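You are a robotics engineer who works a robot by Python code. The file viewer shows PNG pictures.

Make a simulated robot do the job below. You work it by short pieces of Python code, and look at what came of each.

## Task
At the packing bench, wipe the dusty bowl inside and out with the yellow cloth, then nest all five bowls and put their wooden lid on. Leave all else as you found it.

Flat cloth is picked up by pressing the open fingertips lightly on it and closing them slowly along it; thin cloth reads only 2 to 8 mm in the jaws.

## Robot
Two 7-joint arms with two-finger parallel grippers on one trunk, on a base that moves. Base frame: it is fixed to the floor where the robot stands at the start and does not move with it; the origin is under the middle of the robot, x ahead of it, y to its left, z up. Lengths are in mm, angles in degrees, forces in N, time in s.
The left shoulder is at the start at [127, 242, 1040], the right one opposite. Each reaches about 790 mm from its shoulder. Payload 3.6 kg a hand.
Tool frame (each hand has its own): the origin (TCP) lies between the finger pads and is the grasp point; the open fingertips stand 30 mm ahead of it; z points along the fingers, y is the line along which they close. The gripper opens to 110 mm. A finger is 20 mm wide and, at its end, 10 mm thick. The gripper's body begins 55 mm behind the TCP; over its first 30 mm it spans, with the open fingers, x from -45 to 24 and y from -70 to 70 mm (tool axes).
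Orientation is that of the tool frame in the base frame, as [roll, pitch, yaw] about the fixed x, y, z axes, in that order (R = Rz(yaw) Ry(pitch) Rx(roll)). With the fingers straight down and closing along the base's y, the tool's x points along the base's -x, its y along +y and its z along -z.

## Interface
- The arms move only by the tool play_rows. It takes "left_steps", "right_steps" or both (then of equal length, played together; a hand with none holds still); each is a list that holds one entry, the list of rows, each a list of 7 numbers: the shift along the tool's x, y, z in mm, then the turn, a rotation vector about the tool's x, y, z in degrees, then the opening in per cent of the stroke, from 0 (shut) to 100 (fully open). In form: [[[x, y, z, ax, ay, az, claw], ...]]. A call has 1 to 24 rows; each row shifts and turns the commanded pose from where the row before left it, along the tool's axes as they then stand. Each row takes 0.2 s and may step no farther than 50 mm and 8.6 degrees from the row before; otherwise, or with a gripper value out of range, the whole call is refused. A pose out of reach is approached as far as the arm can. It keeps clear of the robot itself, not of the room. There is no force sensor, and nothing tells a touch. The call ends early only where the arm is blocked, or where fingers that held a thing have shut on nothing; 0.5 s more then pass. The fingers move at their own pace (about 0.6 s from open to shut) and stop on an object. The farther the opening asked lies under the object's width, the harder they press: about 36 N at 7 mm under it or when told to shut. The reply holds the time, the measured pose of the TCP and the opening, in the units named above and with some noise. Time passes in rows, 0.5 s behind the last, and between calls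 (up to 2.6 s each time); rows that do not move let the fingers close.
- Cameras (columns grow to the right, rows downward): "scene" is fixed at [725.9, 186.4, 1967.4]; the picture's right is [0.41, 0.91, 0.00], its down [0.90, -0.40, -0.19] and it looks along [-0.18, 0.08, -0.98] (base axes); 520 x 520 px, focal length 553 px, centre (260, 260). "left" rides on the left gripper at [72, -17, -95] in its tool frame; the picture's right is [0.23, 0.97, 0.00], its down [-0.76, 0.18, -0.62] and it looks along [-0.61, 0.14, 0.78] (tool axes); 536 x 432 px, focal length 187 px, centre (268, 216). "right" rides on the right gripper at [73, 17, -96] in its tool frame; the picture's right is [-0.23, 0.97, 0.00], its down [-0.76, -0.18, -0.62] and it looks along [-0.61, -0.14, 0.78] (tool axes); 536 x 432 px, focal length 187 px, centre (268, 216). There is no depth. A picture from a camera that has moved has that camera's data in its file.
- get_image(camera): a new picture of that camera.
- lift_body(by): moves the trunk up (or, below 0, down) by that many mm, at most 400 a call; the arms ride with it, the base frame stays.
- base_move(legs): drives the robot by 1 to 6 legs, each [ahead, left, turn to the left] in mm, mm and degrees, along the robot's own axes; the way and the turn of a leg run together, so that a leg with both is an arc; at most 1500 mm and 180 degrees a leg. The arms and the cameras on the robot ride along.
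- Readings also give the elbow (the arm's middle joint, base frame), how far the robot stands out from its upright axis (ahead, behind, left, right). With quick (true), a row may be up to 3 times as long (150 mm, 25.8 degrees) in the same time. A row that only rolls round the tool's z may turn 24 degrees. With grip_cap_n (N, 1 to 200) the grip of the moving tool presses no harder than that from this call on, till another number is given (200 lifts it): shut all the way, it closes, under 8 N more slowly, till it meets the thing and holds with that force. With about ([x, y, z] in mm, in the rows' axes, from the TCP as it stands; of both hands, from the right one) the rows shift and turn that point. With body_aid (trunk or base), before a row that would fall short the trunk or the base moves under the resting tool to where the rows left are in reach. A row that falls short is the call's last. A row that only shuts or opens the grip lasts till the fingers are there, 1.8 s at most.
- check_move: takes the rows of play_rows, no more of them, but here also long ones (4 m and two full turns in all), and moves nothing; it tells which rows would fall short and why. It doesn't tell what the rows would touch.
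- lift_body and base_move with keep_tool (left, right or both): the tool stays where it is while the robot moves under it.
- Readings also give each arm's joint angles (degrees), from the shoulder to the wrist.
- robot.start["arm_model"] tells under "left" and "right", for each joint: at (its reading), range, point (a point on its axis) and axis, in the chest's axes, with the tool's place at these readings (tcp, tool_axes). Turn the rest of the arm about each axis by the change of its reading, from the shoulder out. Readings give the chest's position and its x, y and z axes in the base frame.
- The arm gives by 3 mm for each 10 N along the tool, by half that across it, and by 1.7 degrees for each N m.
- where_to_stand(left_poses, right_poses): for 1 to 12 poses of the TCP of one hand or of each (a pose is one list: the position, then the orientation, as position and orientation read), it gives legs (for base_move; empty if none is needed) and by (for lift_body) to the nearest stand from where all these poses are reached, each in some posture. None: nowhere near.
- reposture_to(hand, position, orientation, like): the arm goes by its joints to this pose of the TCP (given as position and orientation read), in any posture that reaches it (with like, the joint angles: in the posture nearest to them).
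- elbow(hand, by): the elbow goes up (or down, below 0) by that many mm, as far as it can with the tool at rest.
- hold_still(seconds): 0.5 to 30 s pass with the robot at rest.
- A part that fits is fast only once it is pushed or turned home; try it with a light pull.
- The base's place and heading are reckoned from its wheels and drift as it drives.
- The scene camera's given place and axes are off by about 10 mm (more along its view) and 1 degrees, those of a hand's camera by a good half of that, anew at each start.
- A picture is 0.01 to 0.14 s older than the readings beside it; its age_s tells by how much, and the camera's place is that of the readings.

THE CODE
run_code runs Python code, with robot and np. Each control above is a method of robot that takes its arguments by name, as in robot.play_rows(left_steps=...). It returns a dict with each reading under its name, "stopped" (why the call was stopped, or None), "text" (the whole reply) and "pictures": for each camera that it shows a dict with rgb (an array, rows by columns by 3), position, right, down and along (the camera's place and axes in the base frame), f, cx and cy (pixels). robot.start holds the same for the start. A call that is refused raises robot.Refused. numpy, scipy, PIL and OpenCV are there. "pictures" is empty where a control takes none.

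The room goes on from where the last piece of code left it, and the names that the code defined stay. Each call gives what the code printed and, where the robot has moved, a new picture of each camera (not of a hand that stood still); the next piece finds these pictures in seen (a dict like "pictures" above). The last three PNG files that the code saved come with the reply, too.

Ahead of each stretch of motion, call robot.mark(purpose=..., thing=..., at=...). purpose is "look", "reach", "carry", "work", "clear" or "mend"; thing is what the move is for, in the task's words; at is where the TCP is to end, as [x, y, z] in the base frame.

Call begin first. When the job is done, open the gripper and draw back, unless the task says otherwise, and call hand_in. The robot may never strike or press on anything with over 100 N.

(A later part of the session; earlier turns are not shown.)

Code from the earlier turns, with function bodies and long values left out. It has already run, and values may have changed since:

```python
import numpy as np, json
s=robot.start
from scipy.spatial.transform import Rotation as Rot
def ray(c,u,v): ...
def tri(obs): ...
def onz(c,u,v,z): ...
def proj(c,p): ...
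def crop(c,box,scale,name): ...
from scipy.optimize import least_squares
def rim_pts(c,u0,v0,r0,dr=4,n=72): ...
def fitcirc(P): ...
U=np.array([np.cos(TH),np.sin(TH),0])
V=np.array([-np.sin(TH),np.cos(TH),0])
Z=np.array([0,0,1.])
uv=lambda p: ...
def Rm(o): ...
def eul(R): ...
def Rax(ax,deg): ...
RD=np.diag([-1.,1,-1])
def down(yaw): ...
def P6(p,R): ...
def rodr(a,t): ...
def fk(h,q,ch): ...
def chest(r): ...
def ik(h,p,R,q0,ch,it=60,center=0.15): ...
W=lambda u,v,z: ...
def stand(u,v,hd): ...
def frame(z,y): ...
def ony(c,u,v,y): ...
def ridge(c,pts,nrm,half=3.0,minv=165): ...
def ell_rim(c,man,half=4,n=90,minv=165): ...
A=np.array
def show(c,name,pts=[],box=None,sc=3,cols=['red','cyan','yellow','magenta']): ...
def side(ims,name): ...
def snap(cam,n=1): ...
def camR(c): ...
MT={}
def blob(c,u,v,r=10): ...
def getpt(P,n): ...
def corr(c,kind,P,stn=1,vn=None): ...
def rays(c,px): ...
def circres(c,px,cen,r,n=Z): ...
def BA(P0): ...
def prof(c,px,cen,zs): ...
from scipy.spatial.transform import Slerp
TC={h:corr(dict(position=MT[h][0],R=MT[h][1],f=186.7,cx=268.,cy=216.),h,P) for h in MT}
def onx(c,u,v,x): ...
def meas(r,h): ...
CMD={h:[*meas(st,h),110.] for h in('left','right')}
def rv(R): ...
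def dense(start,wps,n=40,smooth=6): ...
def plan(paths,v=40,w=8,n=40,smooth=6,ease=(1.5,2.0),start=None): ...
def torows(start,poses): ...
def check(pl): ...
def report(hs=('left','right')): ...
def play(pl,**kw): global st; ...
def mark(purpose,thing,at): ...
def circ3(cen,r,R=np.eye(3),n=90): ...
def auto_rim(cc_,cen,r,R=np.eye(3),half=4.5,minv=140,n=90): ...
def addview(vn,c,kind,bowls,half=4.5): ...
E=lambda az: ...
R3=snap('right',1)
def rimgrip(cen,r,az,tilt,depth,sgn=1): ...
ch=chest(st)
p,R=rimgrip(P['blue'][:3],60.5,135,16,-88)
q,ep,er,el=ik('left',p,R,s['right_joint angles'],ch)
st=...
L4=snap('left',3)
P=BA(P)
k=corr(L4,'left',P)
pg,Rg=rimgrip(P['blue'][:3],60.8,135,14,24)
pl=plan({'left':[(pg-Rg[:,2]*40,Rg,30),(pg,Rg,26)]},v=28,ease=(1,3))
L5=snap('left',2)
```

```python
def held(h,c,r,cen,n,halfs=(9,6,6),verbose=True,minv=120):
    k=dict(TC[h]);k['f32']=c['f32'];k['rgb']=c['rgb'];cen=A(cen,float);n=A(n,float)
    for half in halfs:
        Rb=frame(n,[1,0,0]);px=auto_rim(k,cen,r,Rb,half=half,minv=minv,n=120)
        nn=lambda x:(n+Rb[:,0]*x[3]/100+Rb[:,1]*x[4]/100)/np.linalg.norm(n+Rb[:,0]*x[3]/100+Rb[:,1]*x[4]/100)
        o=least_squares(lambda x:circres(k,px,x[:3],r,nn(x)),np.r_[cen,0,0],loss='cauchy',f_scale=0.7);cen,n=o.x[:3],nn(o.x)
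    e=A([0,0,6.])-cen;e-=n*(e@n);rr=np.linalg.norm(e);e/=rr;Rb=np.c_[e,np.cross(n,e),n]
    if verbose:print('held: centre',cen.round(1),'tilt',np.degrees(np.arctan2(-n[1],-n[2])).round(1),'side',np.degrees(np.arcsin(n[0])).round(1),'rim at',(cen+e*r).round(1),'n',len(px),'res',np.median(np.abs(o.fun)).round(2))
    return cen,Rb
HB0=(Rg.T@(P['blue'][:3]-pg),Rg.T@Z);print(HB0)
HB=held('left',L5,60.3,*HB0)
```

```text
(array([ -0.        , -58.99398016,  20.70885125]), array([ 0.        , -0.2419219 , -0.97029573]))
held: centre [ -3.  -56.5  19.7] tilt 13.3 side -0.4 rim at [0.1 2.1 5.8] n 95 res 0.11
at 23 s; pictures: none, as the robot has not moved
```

```python
k=TC['left']
print(onx(k,60+947/4.5,20+735/4.5,9.5),onx(k,60+983/4.5,20+1050/4.5,9.5),onx(k,60+945/4.5,20+1045/4.5,9.5))
S5=snap('scene',2);ks=corr(S5,'scene',P);px=auto_rim(ks,P['blue'][:3],60.4,half=3)
print(least_squares(lambda x:circres(ks,px,np.r_[x[:2],845.7],x[2]),[771,621,60],loss='cauchy',f_scale=.3).x, pg+Rg@HB[0])
show(L5,'a.png',[proj(k,circ3(HB[0],60.3+d,HB[1],n=40)) for d in(-1.7,1.7)]+[proj(k,circ3(HB[0]-HB[1][:,2]*43,31.5,HB[1],n=30))],(100,70,320,270),6);
```

```text
[ 9.5        -1.64776015 29.67104352] [  9.5          1.94023906 -41.37815725] [  9.5         -2.46498431 -41.54801289]
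[769.54677849 624.98277436  60.40383629] [770.27259131 625.33650145 846.15853509]
at 23 s; pictures: a.png
```

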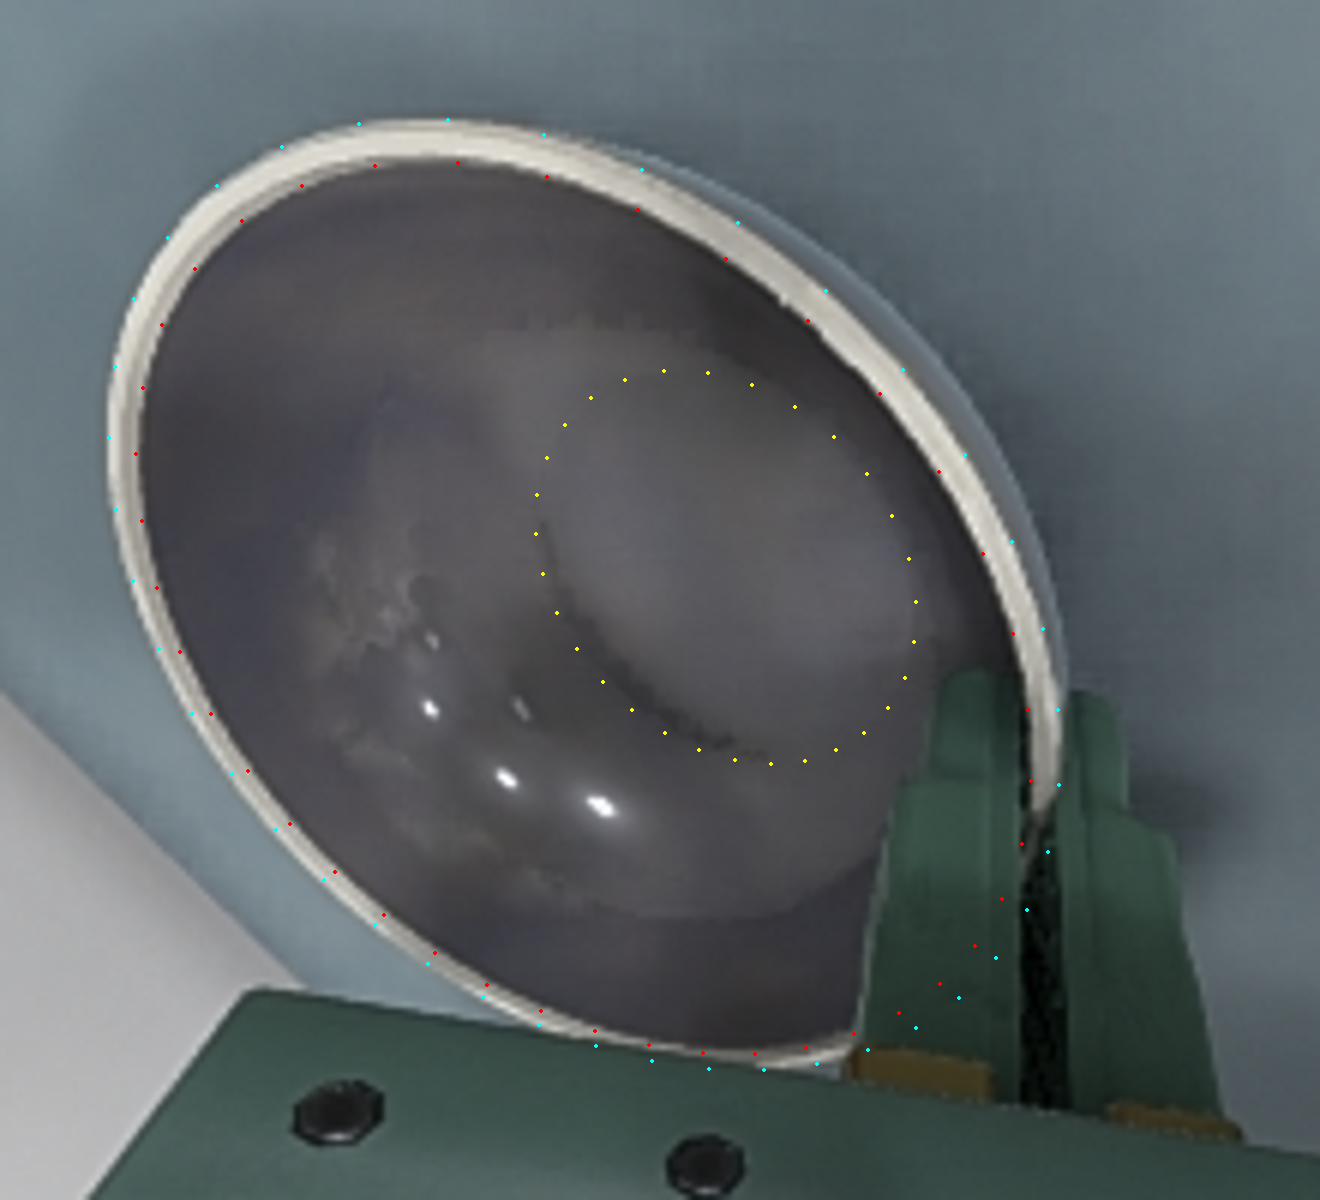

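```python
def handboxes(h,o):
    cy=-17 if h=='left' else 17
    return [((-10,10),(-o/2-9,o/2+9),(0,30)),((-11,11),(-o/2-14,o/2+14),(-55,0)),((-24,24),(-55,55),(-74,-54)),((-30,30),(-59,59),(-112,-74)),
            ((-47,-24),(-20,20),(-108,-58)),((62,105),(cy-24,cy+24),(-128,-82)),((25,80),(cy-14,cy+14),(-140,-108)),((-38,38),(-38,38),(-150,-112)),((-48,48),(-48,48),(-240,-150))]
def boxpts(bs,d=7):
    out=[]
    for b in bs:
        g=np.stack(np.meshgrid(*[np.linspace(a,c,max(2,int((c-a)/d)+2)) for a,c in b],indexing='ij'),-1);m=np.ones(g.shape[:3],bool);m[1:-1,1:-1,1:-1]=False;out.append(g[m])
    return np.concatenate(out)
def boxsdf(bs,X):
    o=[]
    for b in bs:
        b=A(b,float);q=np.abs(X-b.mean(1))-(b[:,1]-b[:,0])/2;o.append(np.linalg.norm(np.maximum(q,0),axis=1)+np.minimum(q.max(1),0))
    return np.min(o,0)
from scipy.spatial import cKDTree
tt=np.linspace(np.arcsin(43/51),0,160)
INN=np.r_[np.c_[np.linspace(0,31,100),np.full(100,-43.)],np.c_[57.8*np.cos(tt),-51*np.sin(tt)]]
tt=np.linspace(np.arcsin(47.5/54.5),0,160)
OUT=np.r_[np.c_[np.linspace(0,30,100),np.full(100,-50.5)],np.c_[62.1*np.cos(tt),-54.5*np.sin(tt)]]
KB=cKDTree(np.r_[INN,OUT])
bowld=lambda X:KB.query(np.c_[np.hypot(X[:,0],X[:,1]),X[:,2]])[0]
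WB=handboxes('right',7.5);TIP=boxpts(WB[:1],4);FING=boxpts(WB[1:2],4);BODY=boxpts(WB[2:],8);HBX=handboxes('left',3)
def clear(p,R):  # wiper pose in bowl frame
    X=[Q@R.T+p for Q in(TIP,FING,BODY)]
    return [bowld(x).min() for x in X]+[boxsdf(HBX,x@HB[1].T+HB[0]).min() for x in(np.r_[X[0],X[1]],X[2])]
from scipy.optimize import brentq
def inpose(th,ph,gap,tw=0):
    # th: angle from straight down, seen from a point above the rim centre
    t,f=np.radians(th),np.radians(ph);d=A([np.sin(t)*np.cos(f),np.sin(t)*np.sin(f),-np.cos(t)])
    al=22+25*d[0]+0*d[0]**2;be=26*d[1]
    z=A([np.tan(np.radians(al)),np.tan(np.radians(be)),-1]);z/=np.linalg.norm(z)
    R=Rot.align_vectors([z],[[0,0,-1]])[0].as_matrix()@RD@Rax(Z,tw)
    g=lambda l:min(min(bowld(TIP@R.T+d*l-R[:,2]*30).min(),boxsdf(HBX[:2],(TIP@R.T+d*l-R[:,2]*30)@HB[1].T+HB[0]).min())-gap,bowld(FING@R.T+d*l-R[:,2]*30).min()-6)
    l=0
    for i in range(40):
        e=g(l);l+=e
        if abs(e)<0.02:break
    return d*l-R[:,2]*30,R
for th in(0,35,60,80):
    for ph in((0,) if th==0 else(0,30,60,90,135,180,-135,-90,-60,-30)):
        p,R=inpose(th,ph,11);print(th,ph,(p+R[:,2]*30).round(),np.round(clear(p,R)))
```

```text
0 0 [  0.   0. -28.] [11. 27. 41. 33.  7.]
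35 0 [ 18.   0. -26.] [11. 31. 27. 16. 13.]
35 30 [ 15.   9. -25.] [11. 29. 26. 18. 12.]
35 60 [  9.  15. -25.] [11. 26. 27. 25.  9.]
35 90 [  0.  18. -25.] [11. 22. 31. 33.  6.]
35 135 [-13.  13. -27.] [11. 18. 42. 41.  4.]
35 180 [-19.   0. -28.] [11. 19. 52. 40.  3.]
35 -135 [-13. -13. -27.] [11. 18. 42. 39.  3.]
35 -90 [  0. -18. -25.] [11. 22. 31. 32.  7.]
35 -60 [  9. -15. -25.] [11. 26. 27. 24. 11.]
35 -30 [ 15.  -9. -25.] [11. 29. 26. 19. 14.]
60 0 [ 26.   0. -15.] [20. 35. 29. 11. 19.]
60 30 [ 25.  14. -17.] [15. 30. 23. 11. 13.]
60 60 [ 16.  27. -18.] [11. 20. 21. 19.  6.]
60 90 [  0.  29. -17.] [11. 20. 29. 33.  4.]
60 135 [-20.  20. -16.] [11. 21. 48. 37.  1.]
60 180 [-30.   0. -17.] [11. 18. 66. 37.  1.]
60 -135 [-20. -20. -16.] [11. 21. 48. 36.  2.]
60 -90 [  0. -29. -17.] [11. 20. 29. 33.  5.]
60 -60 [ 16. -27. -18.] [11. 20. 21. 18.  8.]
60 -30 [ 25. -14. -17.] [15. 30. 23. 11. 15.]
80 0 [29.  0. -5.] [20. 41. 35. 11. 21.]
80 30 [28. 16. -6.] [14. 31. 30. 11. 15.]
80 60 [17. 30. -6.] [11. 25. 29. 20.  8.]
80 90 [ 0. 33. -6.] [11. 27. 35. 35.  4.]
80 135 [-22.  22.  -5.] [11. 28. 57. 34.  0.]
80 180 [-35.   0.  -6.] [11. 26. 77. 37.  1.]
80 -135 [-22. -22.  -5.] [11. 28. 57. 34.  1.]
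80 -90 [  0. -33.  -6.] [11. 27. 35. 33.  5.]
80 -60 [ 17. -30.  -6.] [11. 25. 29. 20. 10.]
80 -30 [ 28. -16.  -6.] [14. 31. 30. 11. 17.]
at 23 s; pictures: none, as the robot has not moved
```

```python
def inR(d,tw=0):
    al=31+19*d[0];be=24*d[1]
    z=A([np.tan(np.radians(al)),np.tan(np.radians(be)),-1]);z/=np.linalg.norm(z)
    return Rot.align_vectors([z],[[0,0,-1]])[0].as_matrix()@RD@Rax(Z,tw)
def inpose(th,ph,gap,tw=0,gf=9):
    t,f=np.radians(th),np.radians(ph);d=A([np.sin(t)*np.cos(f),np.sin(t)*np.sin(f),-np.cos(t)]);R=inR(d,tw)
    T_=TIP@R.T-R[:,2]*30;F_=FING@R.T-R[:,2]*30
    g=lambda l:min(bowld(T_+d*l).min()-gap,boxsdf(HBX[:2],(T_+d*l)@HB[1].T+HB[0]).min()-gf,bowld(F_+d*l).min()-6)
    l=0
    for i in range(40):
        e=g(l);l+=e
        if abs(e)<0.02:break
    return d*l-R[:,2]*30,R
def bowlframe(c,az):return A(c,float),np.c_[E(az),E(az+90),Z]
def holder(B):R=B[1]@HB[1].T;return B[0]-R@HB[0],R
def toW(B,pr,o=0):return (B[0]+B[1]@pr[0],B[1]@pr[1],o)
ch=chest(st);qr=st['right_joint angles'];ql=st['left_joint angles']
B1=bowlframe(W(775,280,845.7),70)
print('holder',ik('left',*holder(B1),ql,ch))
for th in(0,50,80):
    for ph in((0,) if th==0 else(0,45,90,135,180,-135,-90,-45)):
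        p,R=inpose(th,ph,11);w=toW(B1,(p,R));q,ep,er,el=ik('right',w[0],w[1],qr,ch);X=BODY@w[1].T+w[0]
        print(th,ph,(p+R[:,2]*30).round(),np.round(clear(p,R)),q.round(),round(ep,1),uv(el),'low',uv(X[X[:,2].argmin()]))
```

```text
holder (array([  98.54039781,    7.89796113,  -75.20955726,   67.27224275,  123.92810399, -111.63457398,   68.59107749]), np.float64(4.823324033076557e-13), np.float64(1.862819158704871e-14), array([373.35803852, 772.43940984, 999.22154761]))
0 0 [  0.   0. -27.] [11. 21. 33. 33. 22.] [ 86.  37. -68. 105. 102. -85.  21.] 0.0 [596.5 -73.8 951.2] low [731.1 138.8 860.8]
50 0 [ 27.   0. -23.] [13. 29. 19.  9. 20.] [ 76.  38. -61. 107.  94. -70.  11.] 0.0 [577.2 -79.9 915. ] low [738.3 158.7 826.5]
50 45 [ 19.  19. -23.] [11. 23. 16. 15. 19.] [ 77.  36. -59. 102. 109. -79.  11.] 0.0 [584.8 -70.8 918.7] low [729.7 155.4 836.3]
50 90 [  0.  25. -21.] [11. 15. 26. 33. 19.] [ 84.  34. -63.  96. 121. -93.  17.] 0.0 [601.2 -60.3 943.4] low [729.7 141.3 863.4]
50 135 [-17.  17. -20.] [11. 13. 43. 50. 20.] [ 92.  33. -71.  96. 124. -99.  23.] 0.0 [613.7 -55.4 977.3] low [802.8 199.3 882.6]
50 180 [-25.   0. -21.] [11. 11. 53. 56. 23.] [ 97.  34. -77. 102. 113. -98.  29.] 0.0 [615.9 -58.7 997.3] low [802.  193.3 898.1]
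50 -135 [-17. -17. -20.] [11. 13. 43. 49. 22.] [ 95.  35. -77. 108.  97. -95.  33.] 0.0 [611.4 -64.6 988.3] low [701.9 236.  882.6]
50 -90 [  0. -25. -21.] [11. 15. 26. 33. 21.] [ 87.  37. -72. 112.  83. -86.  30.] 0.0 [597.9 -75.  957.5] low [690.8 158.2 854. ]
50 -45 [ 19. -19. -23.] [11. 23. 16. 15. 20.] [ 79.  38. -65. 110.  82. -73.  19.] 0.0 [582.9 -80.9 928.2] low [699.  168.9 830.4]
80 0 [32.  0. -6.] [18. 39. 30.  9. 24.] [ 75.  38. -59. 108.  94. -67.   9.] 0.0 [574.2 -83.1 913.4] low [740.  163.3 832.5]
80 45 [24. 24. -6.] [11. 24. 25. 14. 19.] [ 77.  35. -57. 102. 112. -80.  10.] 0.0 [585.  -68.7 916.8] low [728.6 161.1 845. ]
80 90 [ 0. 32. -6.] [11. 22. 33. 37. 19.] [ 85.  33. -62.  94. 128. -97.  18.] 0.0 [605.4 -54.6 947. ] low [799.1 211.4 876.5]
80 135 [-21.  21.  -5.] [11. 23. 55. 50. 21.] [  96.   32.  -73.   92.  131. -104.   25.] 0.0 [619.8 -48.5 991.6] low [802.4 199.  895.1]
80 180 [-33.   0.  -6.] [11. 22. 72. 55. 24.] [ 102.   33.  -81.  100.  119. -102.   32.] 0.0 [ 621.1  -53.4 1020.3] low [801.2 191.1 916.8]
80 -135 [-21. -21.  -5.] [11. 23. 55. 49. 22.] [100.  34. -80. 109.  98. -98.  37.] 0.0 [ 616.9  -59.9 1008.5] low [701.9 235.6 895.1]
80 -90 [  0. -32.  -6.] [11. 22. 33. 36. 21.] [ 90.  37. -73. 113.  80. -88.  33.] 0.0 [601.7 -73.4 967.1] low [693.4 159.  864.8]
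80 -45 [ 24. -24.  -6.] [11. 24. 25. 13. 21.] [ 80.  38. -64. 111.  79. -71.  20.] 0.0 [583.1 -82.1 930.2] low [704.  173.1 837.8]
at 23 s; pictures: none, as the robot has not moved
```

```python
ALLR=boxpts(WB,9)
def handclear(L,Rr,o=3):return boxsdf(handboxes('left',o),(ALLR@Rr[1].T+Rr[0]-L[0])@L[1]).min()
pl_,Rl_=holder(B1);L_0=CMD['left']
def mix(a,b,t):return (a[0]*(1-t)+b[0]*t,Slerp([0,1],Rot.from_matrix([a[1],b[1]]))(t).as_matrix(),b[2])
def up(w,dz):return (w[0]+Z*dz,w[1],w[2])
Lt=(pl_,Rl_,0)
p0,R0w=inpose(0,0,11);ent=toW(B1,(p0+[-22,0,80],R0w))
pl=plan({'left':[up(mix(L_0,Lt,0.03),28),up(mix(L_0,Lt,.5),32),up(Lt,22),Lt],'right':[mix(CMD['right'],ent,.05),mix(CMD['right'],ent,.35),mix(CMD['right'],ent,.85),ent]},v=28,w=7.5,ease=(1.5,4))
print(np.round([handclear(a,b) for a,b in zip(pl['left'],pl['right'])]));print(np.round([a[0][2] for a in pl['left']]));check(pl)
```

```text
[114. 103.  89.  74.  67.  63.  63.  71.  67.  59.  48.  38.  34.]
[862. 879. 881. 882. 883. 883. 881. 879. 877. 875. 867. 856. 852.]
13 rows; every row is in reach
at 23 s; pictures: scene
```

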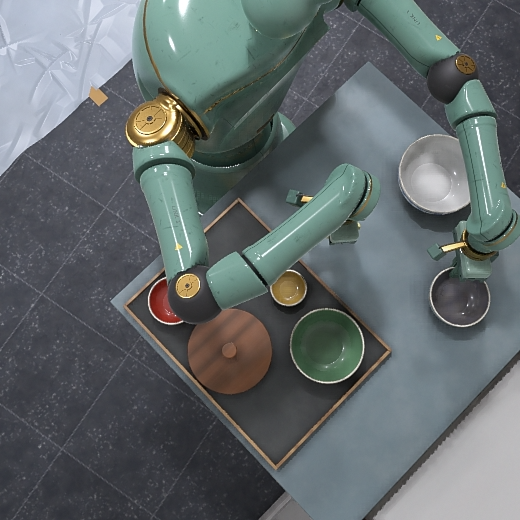

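```python
mark('carry','dusty bowl',pl_)
play(pl);print(uv(A(st['right_elbow'])),uv(A(st['left_elbow'])),st['chest position'])
L6=snap('left',2);R6=snap('right',2)
held('left',L6,60.3,HB[0],HB[1][:,2])
crop(L6,(0,20,340,300),4.5,'a.png');crop(R6,(100,30,440,290),4.5,'b.png');
```

```text
t 26.3 rows 13 of 13
left uv [798.2 336.4 860.3] err [2.5 1.3 8.5] rot [ 1.2  0.2 -0.2] open 2.4 q [  97.    7.  -72.   66.  124. -115.   70.]
right uv [760.8 243.2 923.3] err [-0.7 -2.  -1.3] rot [0.2 0.  0.1] open 7.2 q [ 95.  41. -65. 109. 114. -93.  26.]
STOPPED None t: 26.3
left_position: [628.8, 595.7, 860.3]
left_orientation: [-165.5, 0.2, 177.8]
left_opening: 2.4
left_joint angles: [97.4, 7.0, -71.5, 66.3, 124.0, -114.8, 69.7]
left_elbow: [375.3, 774.1, 993.9]
right_position: [626.6, 495.3, 923.3]
right_orientation: [-179.9, 31.0, -89.5]
right_opening: 7.2
right_joint angles: [94.6, 40.8, -64.9, 108.7, 114.3, -92.8, 25.9]
right_elbow: [592.2, 125.3, 996.7]
left joints allow a turn about the tool's z of: [260.0, -130.0]
right joints allow a turn about the tool's z of: [200.0, -210.0]
trunk travel left (down, up): [-159.0, 604.0]
robot x, y, heading: [75.4, 365.9, 23.6]
stands out: [674.0, 312.0, 327.0, 498.0]
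chest position: [174.6, 408.1, 1045.3]
chest axes: [[0.8741, 0.3817, -0.3006], [-0.4002, 0.9164, -0.0003], [0.2753, 0.1205, 0.9538]]
[598.4 -91.1 996.7] [623.7 592.6 993.9] [174.6, 408.1, 1045.3]
held: centre [ -2.5 -56.7  25. ] tilt 12.1 side 3.6 rim at [-0.4  2.3 12.4] n 59 res 0.1
at 27 s; pictures: scene, right, left, a.png, b.png
```

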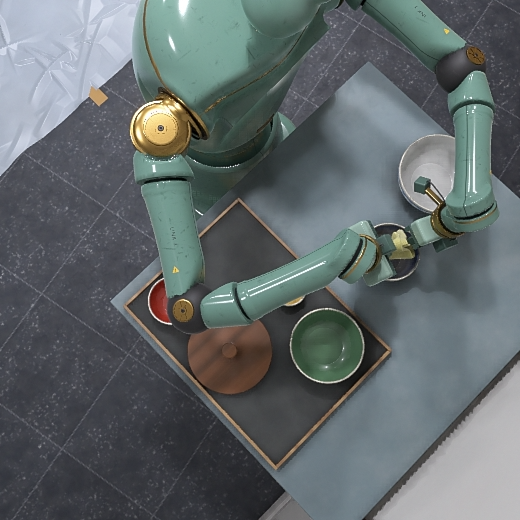

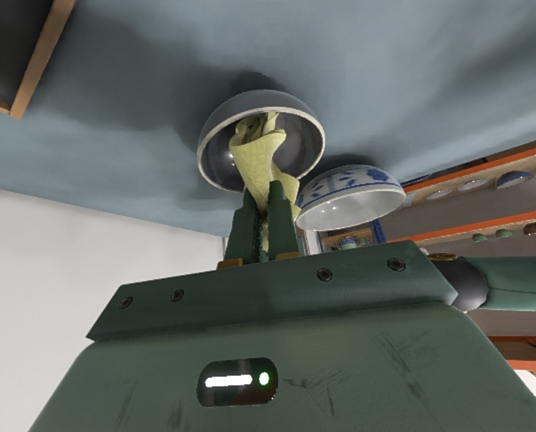

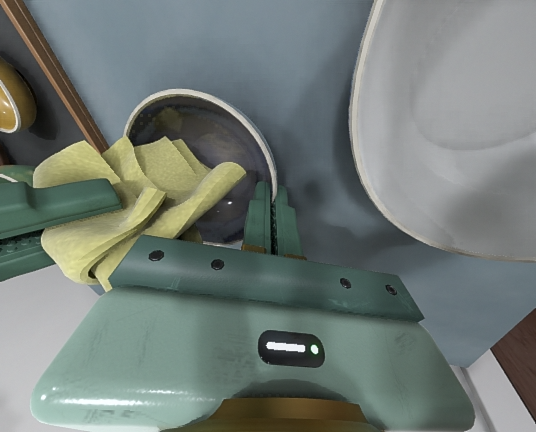

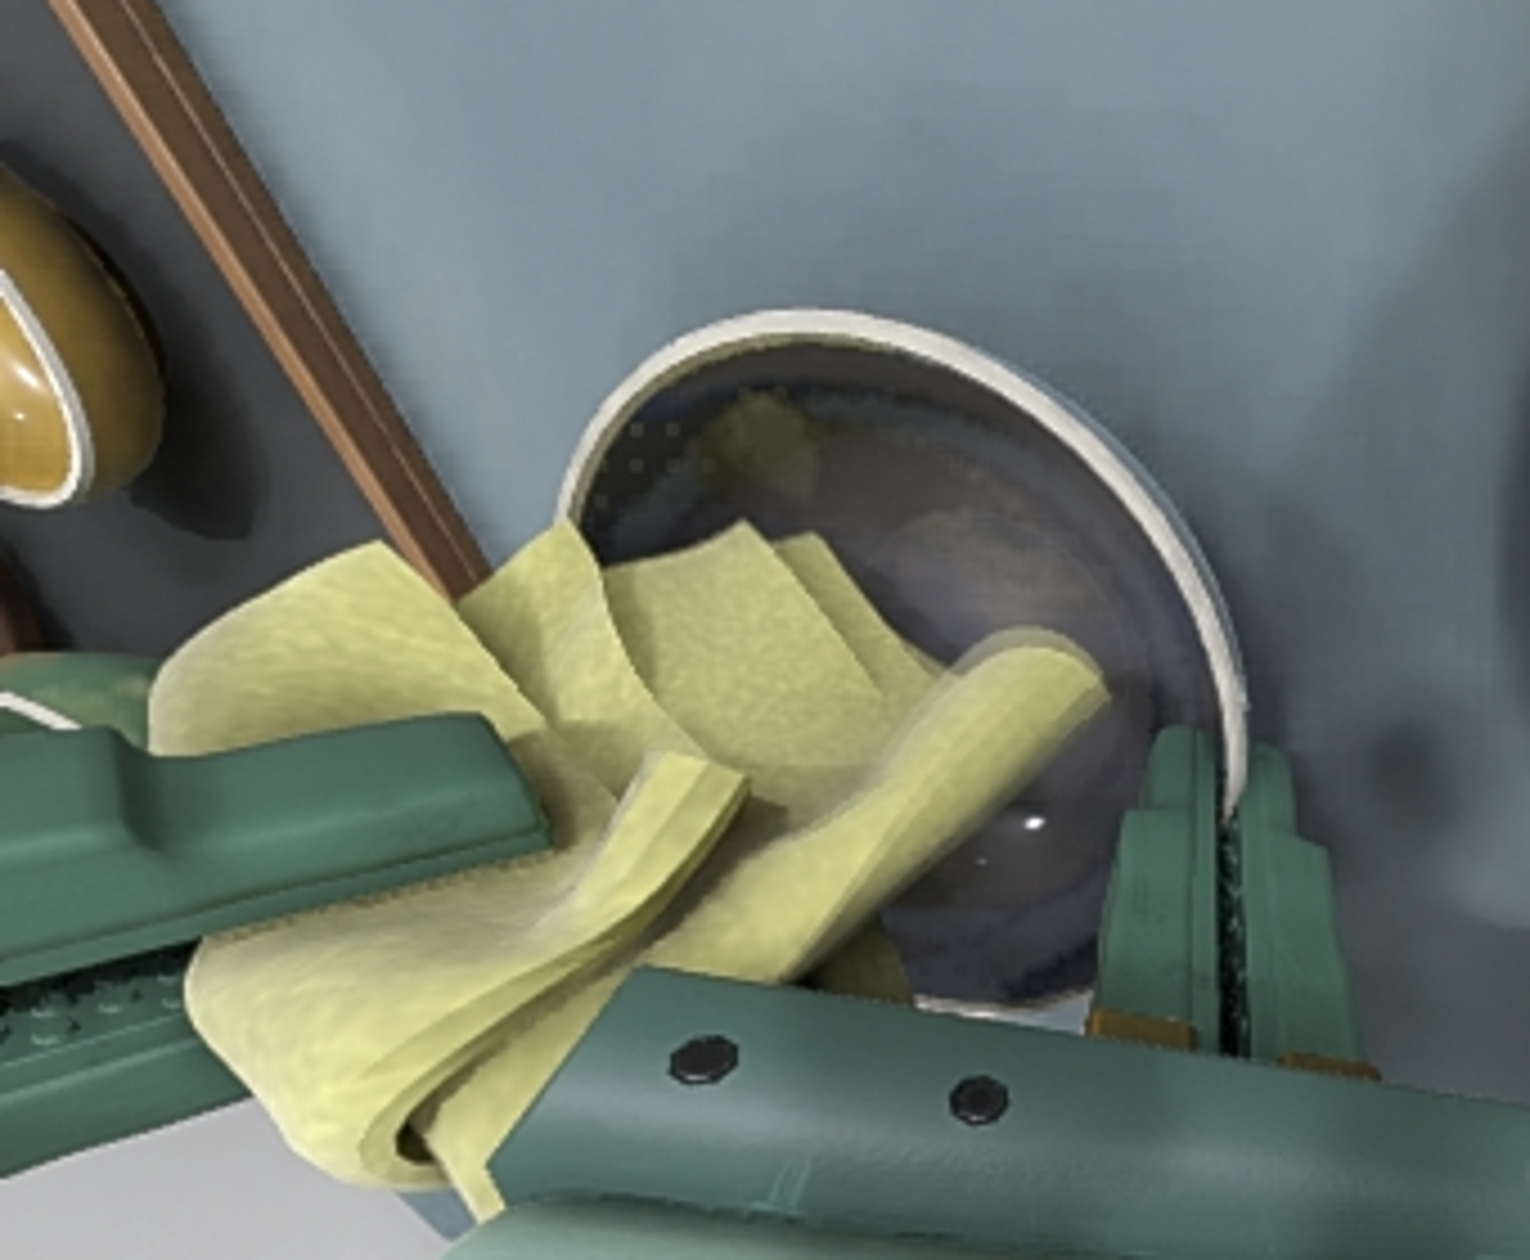

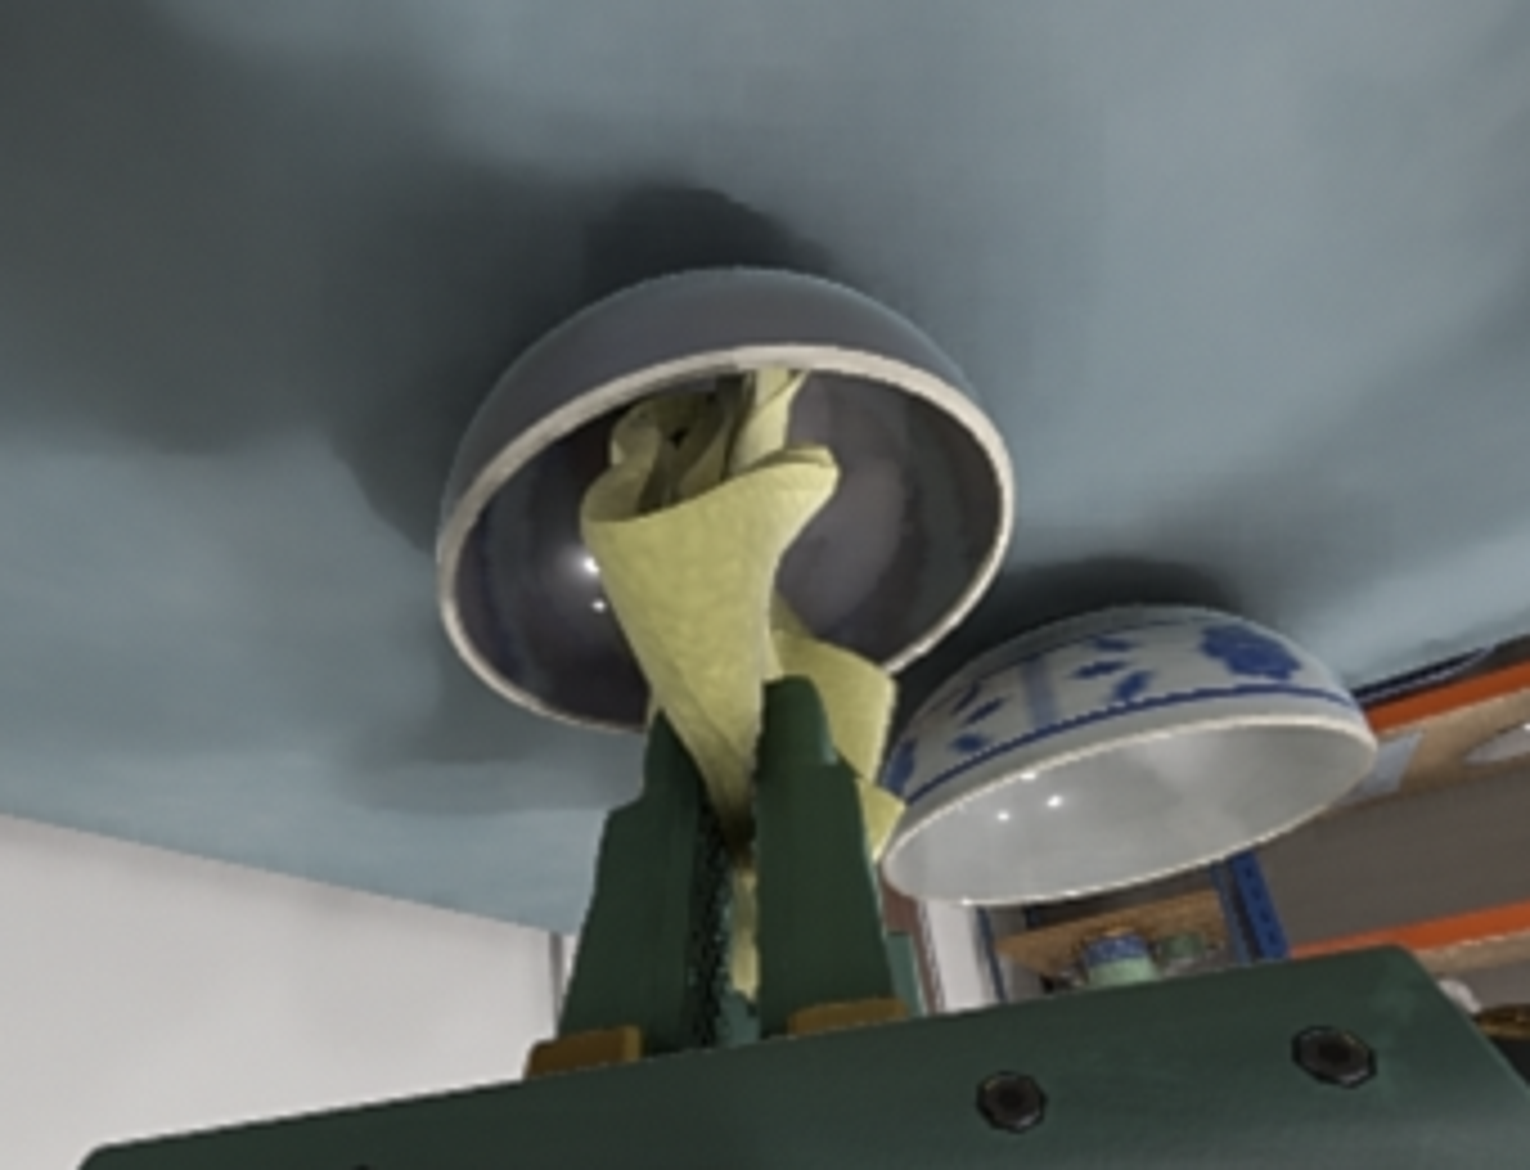

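```python
def fitworld(obs,r,cen,n=Z,halfs=(8,5,5),minv=110):
    cen=A(cen,float);n=A(n,float)
    for half in halfs:
        Rb=frame(n,[1,0.3,0]);pxs=[auto_rim(k,cen,r,Rb,half=half*(0.5 if k['f']>500 else 1),minv=minv,n=120) for k in obs]
        nn=lambda x:(n+Rb[:,0]*x[3]/100+Rb[:,1]*x[4]/100)/np.linalg.norm(n+Rb[:,0]*x[3]/100+Rb[:,1]*x[4]/100)
        o=least_squares(lambda x:np.concatenate([circres(k,px,x[:3],r,nn(x)) for k,px in zip(obs,pxs) if len(px)]),np.r_[cen,0,0],loss='cauchy',f_scale=0.7);cen,n=o.x[:3],nn(o.x)
    print('bowl',uv(cen),'lean u,v',np.degrees([n@U,n@V]).round(1),[len(p) for p in pxs],np.median(np.abs(o.fun)).round(2));return cen,n,pxs
kl=corr(L6,'left',P);kr=corr(R6,'right',P)
a=fitworld([kl],60.3,B1[0]);b=fitworld([kr],60.3,B1[0]);c=fitworld([kl,kr],60.3,B1[0])
fitworld([kl],P['white'][3],P['white'][:3]);fitworld([kr],P['white'][3],P['white'][:3])
print(L6['position'],meas(st,'left')[0]+meas(st,'left')[1]@MT['left'][0])
show(L6,'a.png',[a[2][0],proj(TC['left'],circ3(HB[0],60.3,HB[1],n=60))],(100,70,320,270),6);
```

```text
bowl [777.2 276.6 841.4] lean u,v [3.9 1.7] [62] 0.28
bowl [773.8 280.9 851.7] lean u,v [-2.9  3.4] [90] 0.1
bowl [777.5 279.9 850.7] lean u,v [-1.3  0.8] [63, 64] 0.61
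bowl [737.4 469.1 857.3] lean u,v [-4.5  1.9] [34] 0.15
bowl [730.9 475.4 866.8] lean u,v [-0.7 -0.6] [103] 0.21
[556.8  604.85 955.7 ] [555.99781119 605.46504989 956.92448578]
at 27 s; pictures: a.png
```

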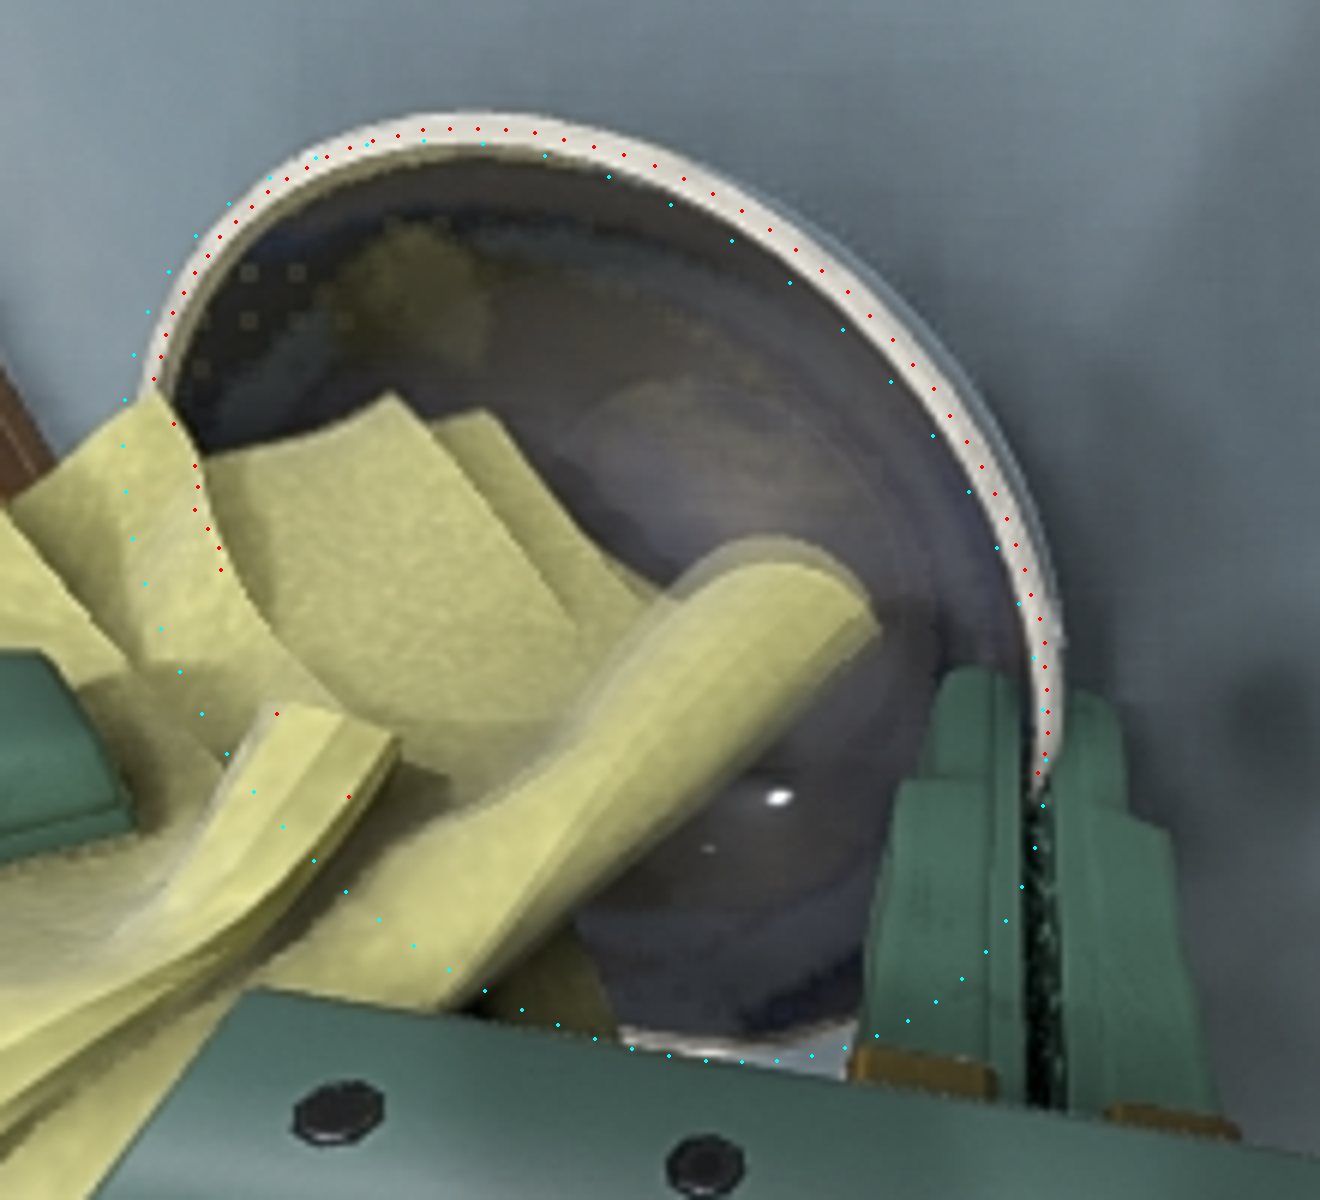

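```python
_ridge=ridge
def ridge(c,pts,nrm,half=3.0,minv=165):
    px=_ridge(c,pts,nrm,half,minv)
    if len(px)==0:return np.zeros((0,2))
    col=c['f32'][px[:,1].astype(int),px[:,0].astype(int)]
    return px[(col[:,1]-col[:,2])<0.11*col[:,1]]
HB2=held('left',L6,60.3,[-2.5,-56.7,25],HB[1][:,2],halfs=(9,7,7),minv=90)
pL,RL=meas(st,'left');print(uv(pL+RL@HB2[0]),np.degrees([RL@HB2[1][:,2]@U,RL@HB2[1][:,2]@V]))
print('from right cam',RL.T@(b[0]-pL),np.degrees(RL.T@b[1]))
c=fitworld([kl,kr],60.3,b[0],b[1],minv=90);print(RL.T@(c[0]-pL),np.degrees(RL.T@c[1]))
```

```text
held: centre [ -2.5 -56.6  24.6] tilt 12.3 side 3.7 rim at [-0.4  2.3 12. ] n 63 res 0.1
[776.9 279.2 850.6] [-2.70289971  3.56115267]
from right cam [  1.07275147 -56.47489309  23.5238262 ] [  3.74411093 -12.37122623 -55.81882071]
bowl [773.4 279.8 852.8] lean u,v [-2.8  3.8] [28, 93] 0.3
[  0.91958785 -57.90153103  22.76171195] [  3.82196621 -11.93989824 -55.9074034 ]
at 27 s; pictures: none, as the robot has not moved
```

```python
def rehb(H,dt):
    piv=A([0,0,21.]);Rx=Rax([1,0,0],-dt);return piv+Rx@(H[0]-piv),Rx@H[1]
HB=rehb(HB2,1.0);print(HB[0],np.degrees(np.arctan2(-HB[1][1,2],-HB[1][2,2])))
B1=bowlframe(W(778,277,845.7),70);pl_,Rl_=holder(B1);print(uv(pl_))
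mark('mend','dusty bowl',pl_)
play(plan({'left':[(pl_,Rl_,0)]},v=10,w=4,ease=(.5,1)))
L7=snap('left',2);R7=snap('right',2)
HB3=held('left',L7,60.3,HB[0],HB[1][:,2],halfs=(9,7,7),minv=90)
b=fitworld([corr(R7,'right',P)],60.3,B1[0]);fitworld([corr(R7,'right',P)],P['white'][3],P['white'][:3]);report()
pL,RL=meas(st,'left');print(uv(pL+RL@HB3[0]),np.degrees([RL@HB3[1][:,2]@U,RL@HB3[1][:,2]@V]))
```

```text
[ -2.48981522 -56.55439905  25.62728724] 13.25934340414655
[799.2 334.1 857.8]
t 27.5 rows 2 of 2
left uv [800.4 333.5 858.3] err [ 1.3 -0.2  0.5] rot [0.4 0.3 0.5] open 2.4 q [  99.    4.  -73.   59.  128. -119.   70.]
held: centre [ -2.4 -56.7  25.8] tilt 12.8 side 3.8 rim at [-0.4  2.1 12.6] n 64 res 0.13
bowl [776.2 278.2 849.7] lean u,v [0.2 0.4] [88] 0.09
bowl [730.7 475.6 867.1] lean u,v [-1.  -0.3] [94] 0.23
left uv [800.4 333.5 858.3] err [ 1.3 -0.2  0.5] rot [0.4 0.3 0.5] open 2.4 q [  99.    4.  -73.   59.  128. -119.   70.]
right uv [759.7 243.6 923.6] err [-1.9 -2.  -1. ] rot [0.2 0.  0.1] open 7.2 q [ 95.  41. -65. 109. 114. -93.  26.]
[778.4 276.3 846.5] [0.3249641  0.88713471]
at 28 s; pictures: scene, left
```

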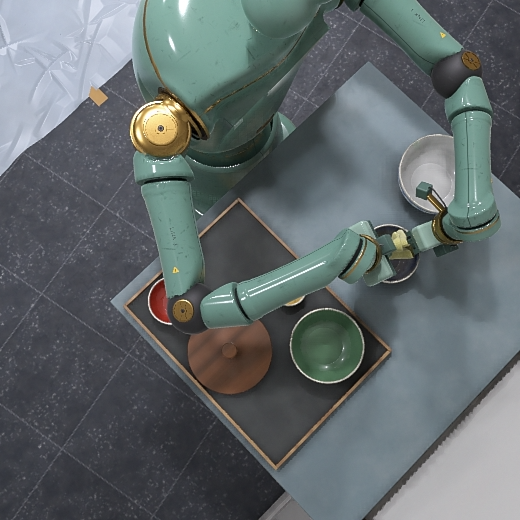

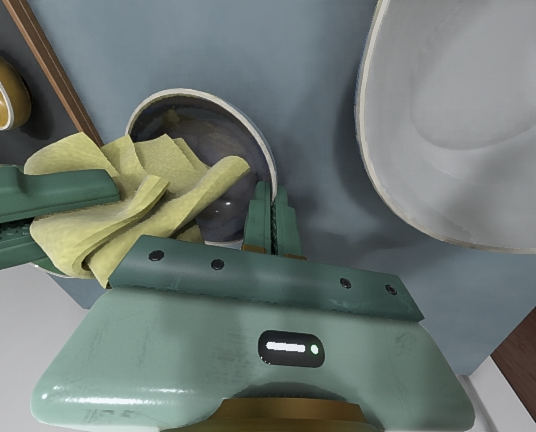

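```python
HB=HB3;B1w=bowlframe(W(778,278.5,847),70);ch=chest(st);qr=A(st['right_joint angles'])
def elbow_to(h,p,R,q,dz,ch):
    q=A(q,float);z0=fk(h,q,ch)[2][3,2]
    for i in range(60):
        pc,Rc,pts,axs=fk(h,q,ch);J=np.vstack([np.cross(axs,pc-pts).T/300,axs.T]);nv=np.linalg.svd(J)[2][-1]
        ez=np.cross(axs[:3],pts[3]-pts[:3])[:,2]@nv[:3];e=z0+dz-pts[3,2]
        if abs(e)<1:break
        q=ik(h,p,R,q+np.degrees(nv*np.clip(e/ez,-.1,.1)),ch,it=8,center=0)[0]
    return q
def follow(h,poses,q,ch,center=0.0):
    Q=[];El=[];Er=[]
    for w in poses:
        q,ep,er,el=ik(h,w[0],w[1],q,ch,it=14,center=center);Q.append(q);El.append(uv(el));Er.append(ep+er)
    Q=A(Q);El=A(El);print(h,'qmin',Q.min(0).round(),'qmax',Q.max(0).round(),'elbow',El.min(0).round(),El.max(0).round(),'err',round(max(Er),1));return Q,El,A(Er)
path=[toW(B1w,inpose(th,ph,11)) for th,ph in zip(np.linspace(0,82,60),np.linspace(0,1080,60))]
for dz in(0,60,100):
    follow('right',path,elbow_to('right',*CMD['right'][:2],qr,dz,ch),ch)
```

```text
right qmin [  79.   33.  -82.   93.   78. -100.    8.] qmax [103.  42. -63. 113. 131. -57.  36.] elbow [580. -95. 927.] [ 621.  -53. 1020.] err 0.0
right qmin [  97.   33. -103.   93.   77.  -84.    1.] qmax [118.  44. -85. 113. 136. -40.  37.] elbow [ 593. -101.  994.] [ 620.  -54. 1084.] err 0.0
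right qmin [ 108.   31. -118.   93.   74.  -75.   -6.] qmax [129.  42. -99. 113. 142. -27.  39.] elbow [ 599.  -94. 1036.] [ 619.  -43. 1132.] err 0.0
at 28 s; pictures: none, as the robot has not moved
```

```python
w0=toW(B1w,inpose(0,0,14))
mark('work','dusty bowl',w0[0])
st=robot.elbow(hand='right',by=60);print(st['stopped'],uv(A(st['right_elbow'])));report()
pl=plan({'right':[(w0[0]+B1w[1]@[-4,0,45],w0[1],0),w0]},v=22,ease=(1,3))
print(np.round([handclear(CMD['left'],b) for b in pl['right']]))
```

```text
None [ 592.2 -104.  1050.6]
left uv [800.6 333.7 858.3] err [1.4 0.  0.5] rot [0.5 0.2 0.4] open 2.4 q [  99.    4.  -73.   60.  128. -119.   70.]
right uv [759.8 243.9 923.2] err [-1.9 -1.7 -1.4] rot [0.2 0.  0.2] open 7.2 q [109.  44. -84. 109. 116. -78.  20.]
[36. 35. 28. 25. 24. 23.]
at 29 s; pictures: scene
```

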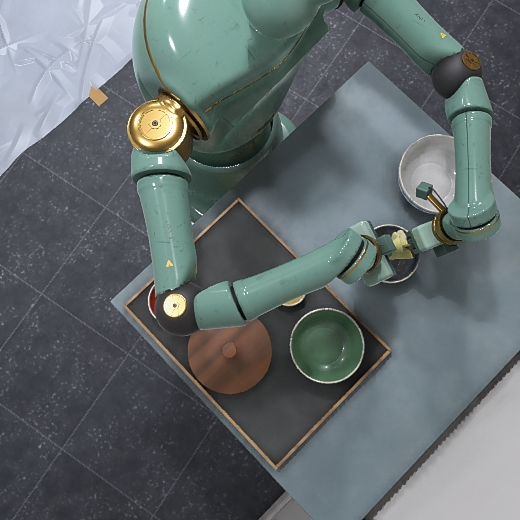

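```python
play(pl);report(['left'])
def look(bl=(0,20,340,300),br=(100,30,440,310),sc=2.9):
    global Lc,Rcam
    Lc=snap('left',2);Rcam=snap('right',2)
    side([crop(Lc,bl,sc,'a.png'),crop(Rcam,br,sc,'a.png')],'a.png')
look()
```

```text
t 30.8 rows 6 of 6
right uv [771.7 262.6 848.9] err [-0.4 -1.7  0. ] rot [0.3 0.  0.1] open 7.2 q [100.  40. -86. 105. 105. -71.  18.]
left uv [800.5 333.6 858.3] err [ 1.4 -0.1  0.5] rot [0.3 0.1 0.5] open 2.4 q [  99.    4.  -73.   60.  128. -119.   70.]
at 31 s; pictures: scene, right, a.png
```

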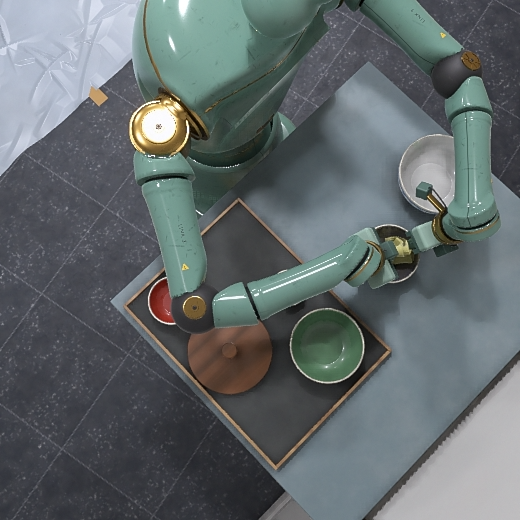

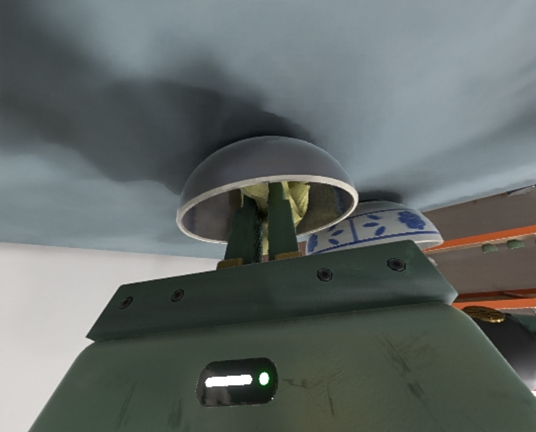

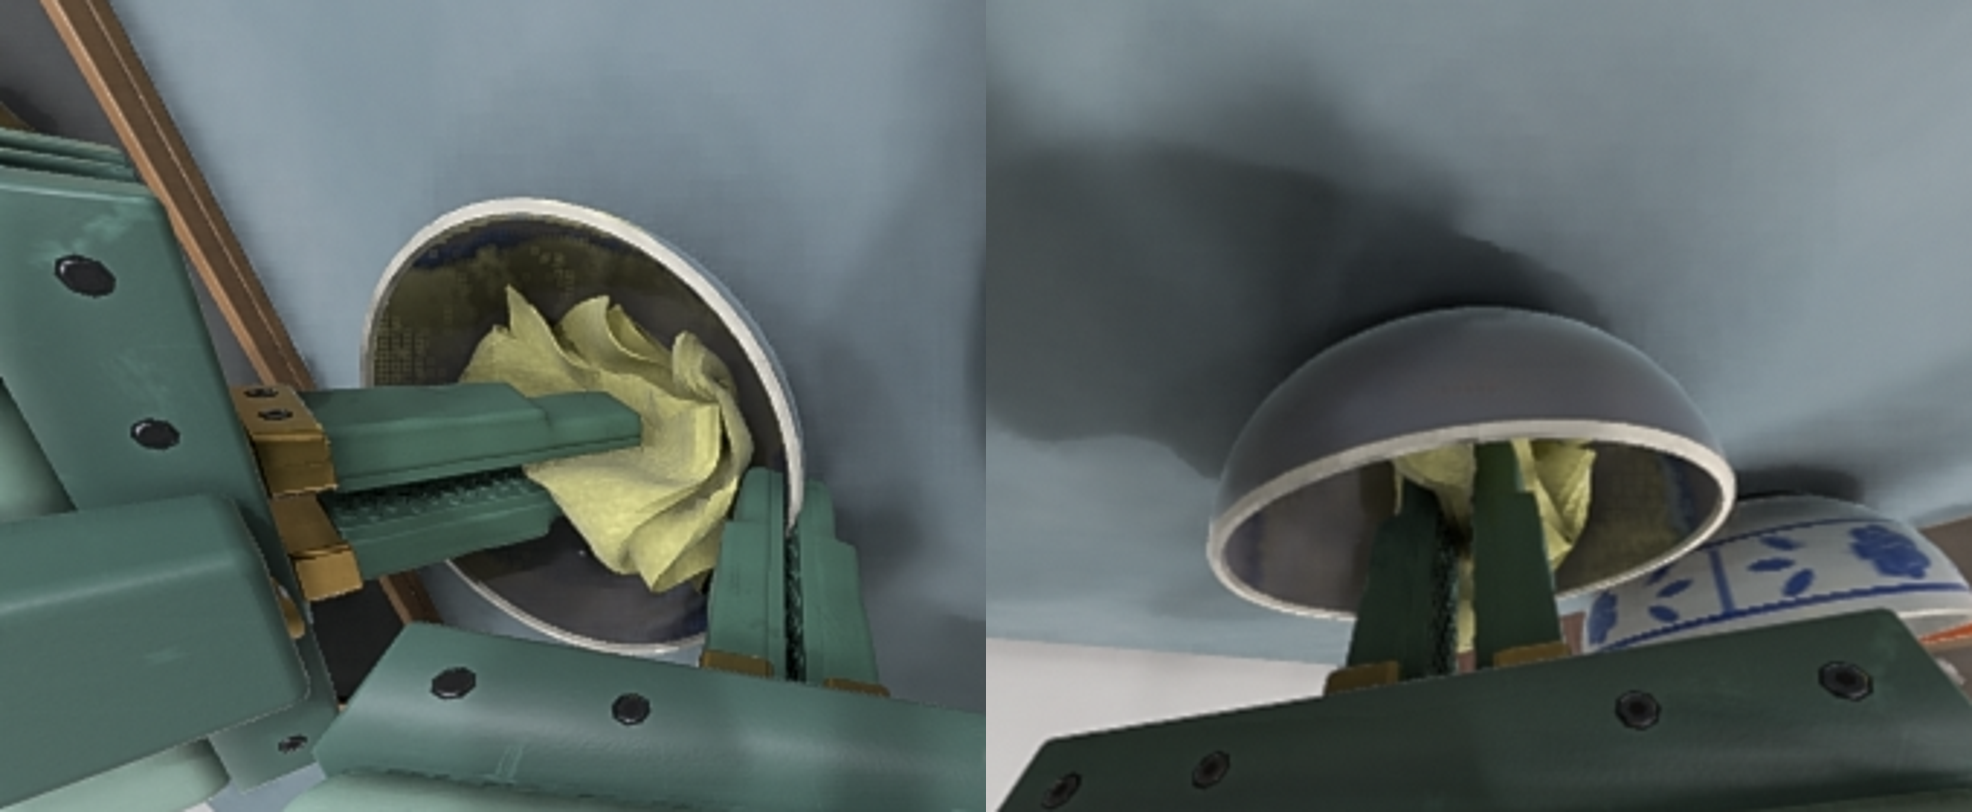

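```python
def spiral(keys,step=15):
    K=A(keys,float);phs=np.linspace(K[0,0],K[-1,0],int(abs(K[-1,0]-K[0,0])/step)+1)[1:];sg=np.sign(K[-1,0]-K[0,0])
    return [toW(B1w,inpose(np.interp(sg*f,sg*K[:,0],K[:,1]),f,np.interp(sg*f,sg*K[:,0],K[:,2]),gf=13)) for f in phs]
wp=spiral([(0,0,14),(120,28,14),(400,42,14),(540,58,14),(720,60,14)])
pl=plan({'right':wp},v=15,w=8.2,n=6,smooth=2,ease=(1,1));print(min(handclear(CMD['left'],b) for b in pl['right']));check(pl)
mark('work','dusty bowl',wp[-1][0])
play(pl);report(['left']);look();held('left',Lc,60.3,HB[0],HB[1][:,2],halfs=(9,7,7),minv=90);print(uv(A(st['right_elbow'])))
```

```text
11.764753930951663
21 rows; every row is in reach
t 35.5 rows 21 of 21
right uv [777.5 277.9 852.9] err [-0.2 -4.1  0.3] rot [ 0.3  0.1 -0.1] open 4.9 q [ 97.  44. -88. 108.  97. -47.   7.]
left uv [800.7 333.7 858.3] err [1.5 0.1 0.5] rot [0.5 0.1 0.5] open 2.4 q [  99.    4.  -73.   59.  128. -118.   70.]
held: centre [ -2.4 -56.8  26. ] tilt 13.0 side 4.0 rim at [-0.5  2.  12.6] n 80 res 0.15
[ 587.1 -104.3 1000. ]
at 35 s; pictures: scene, right, a.png
```

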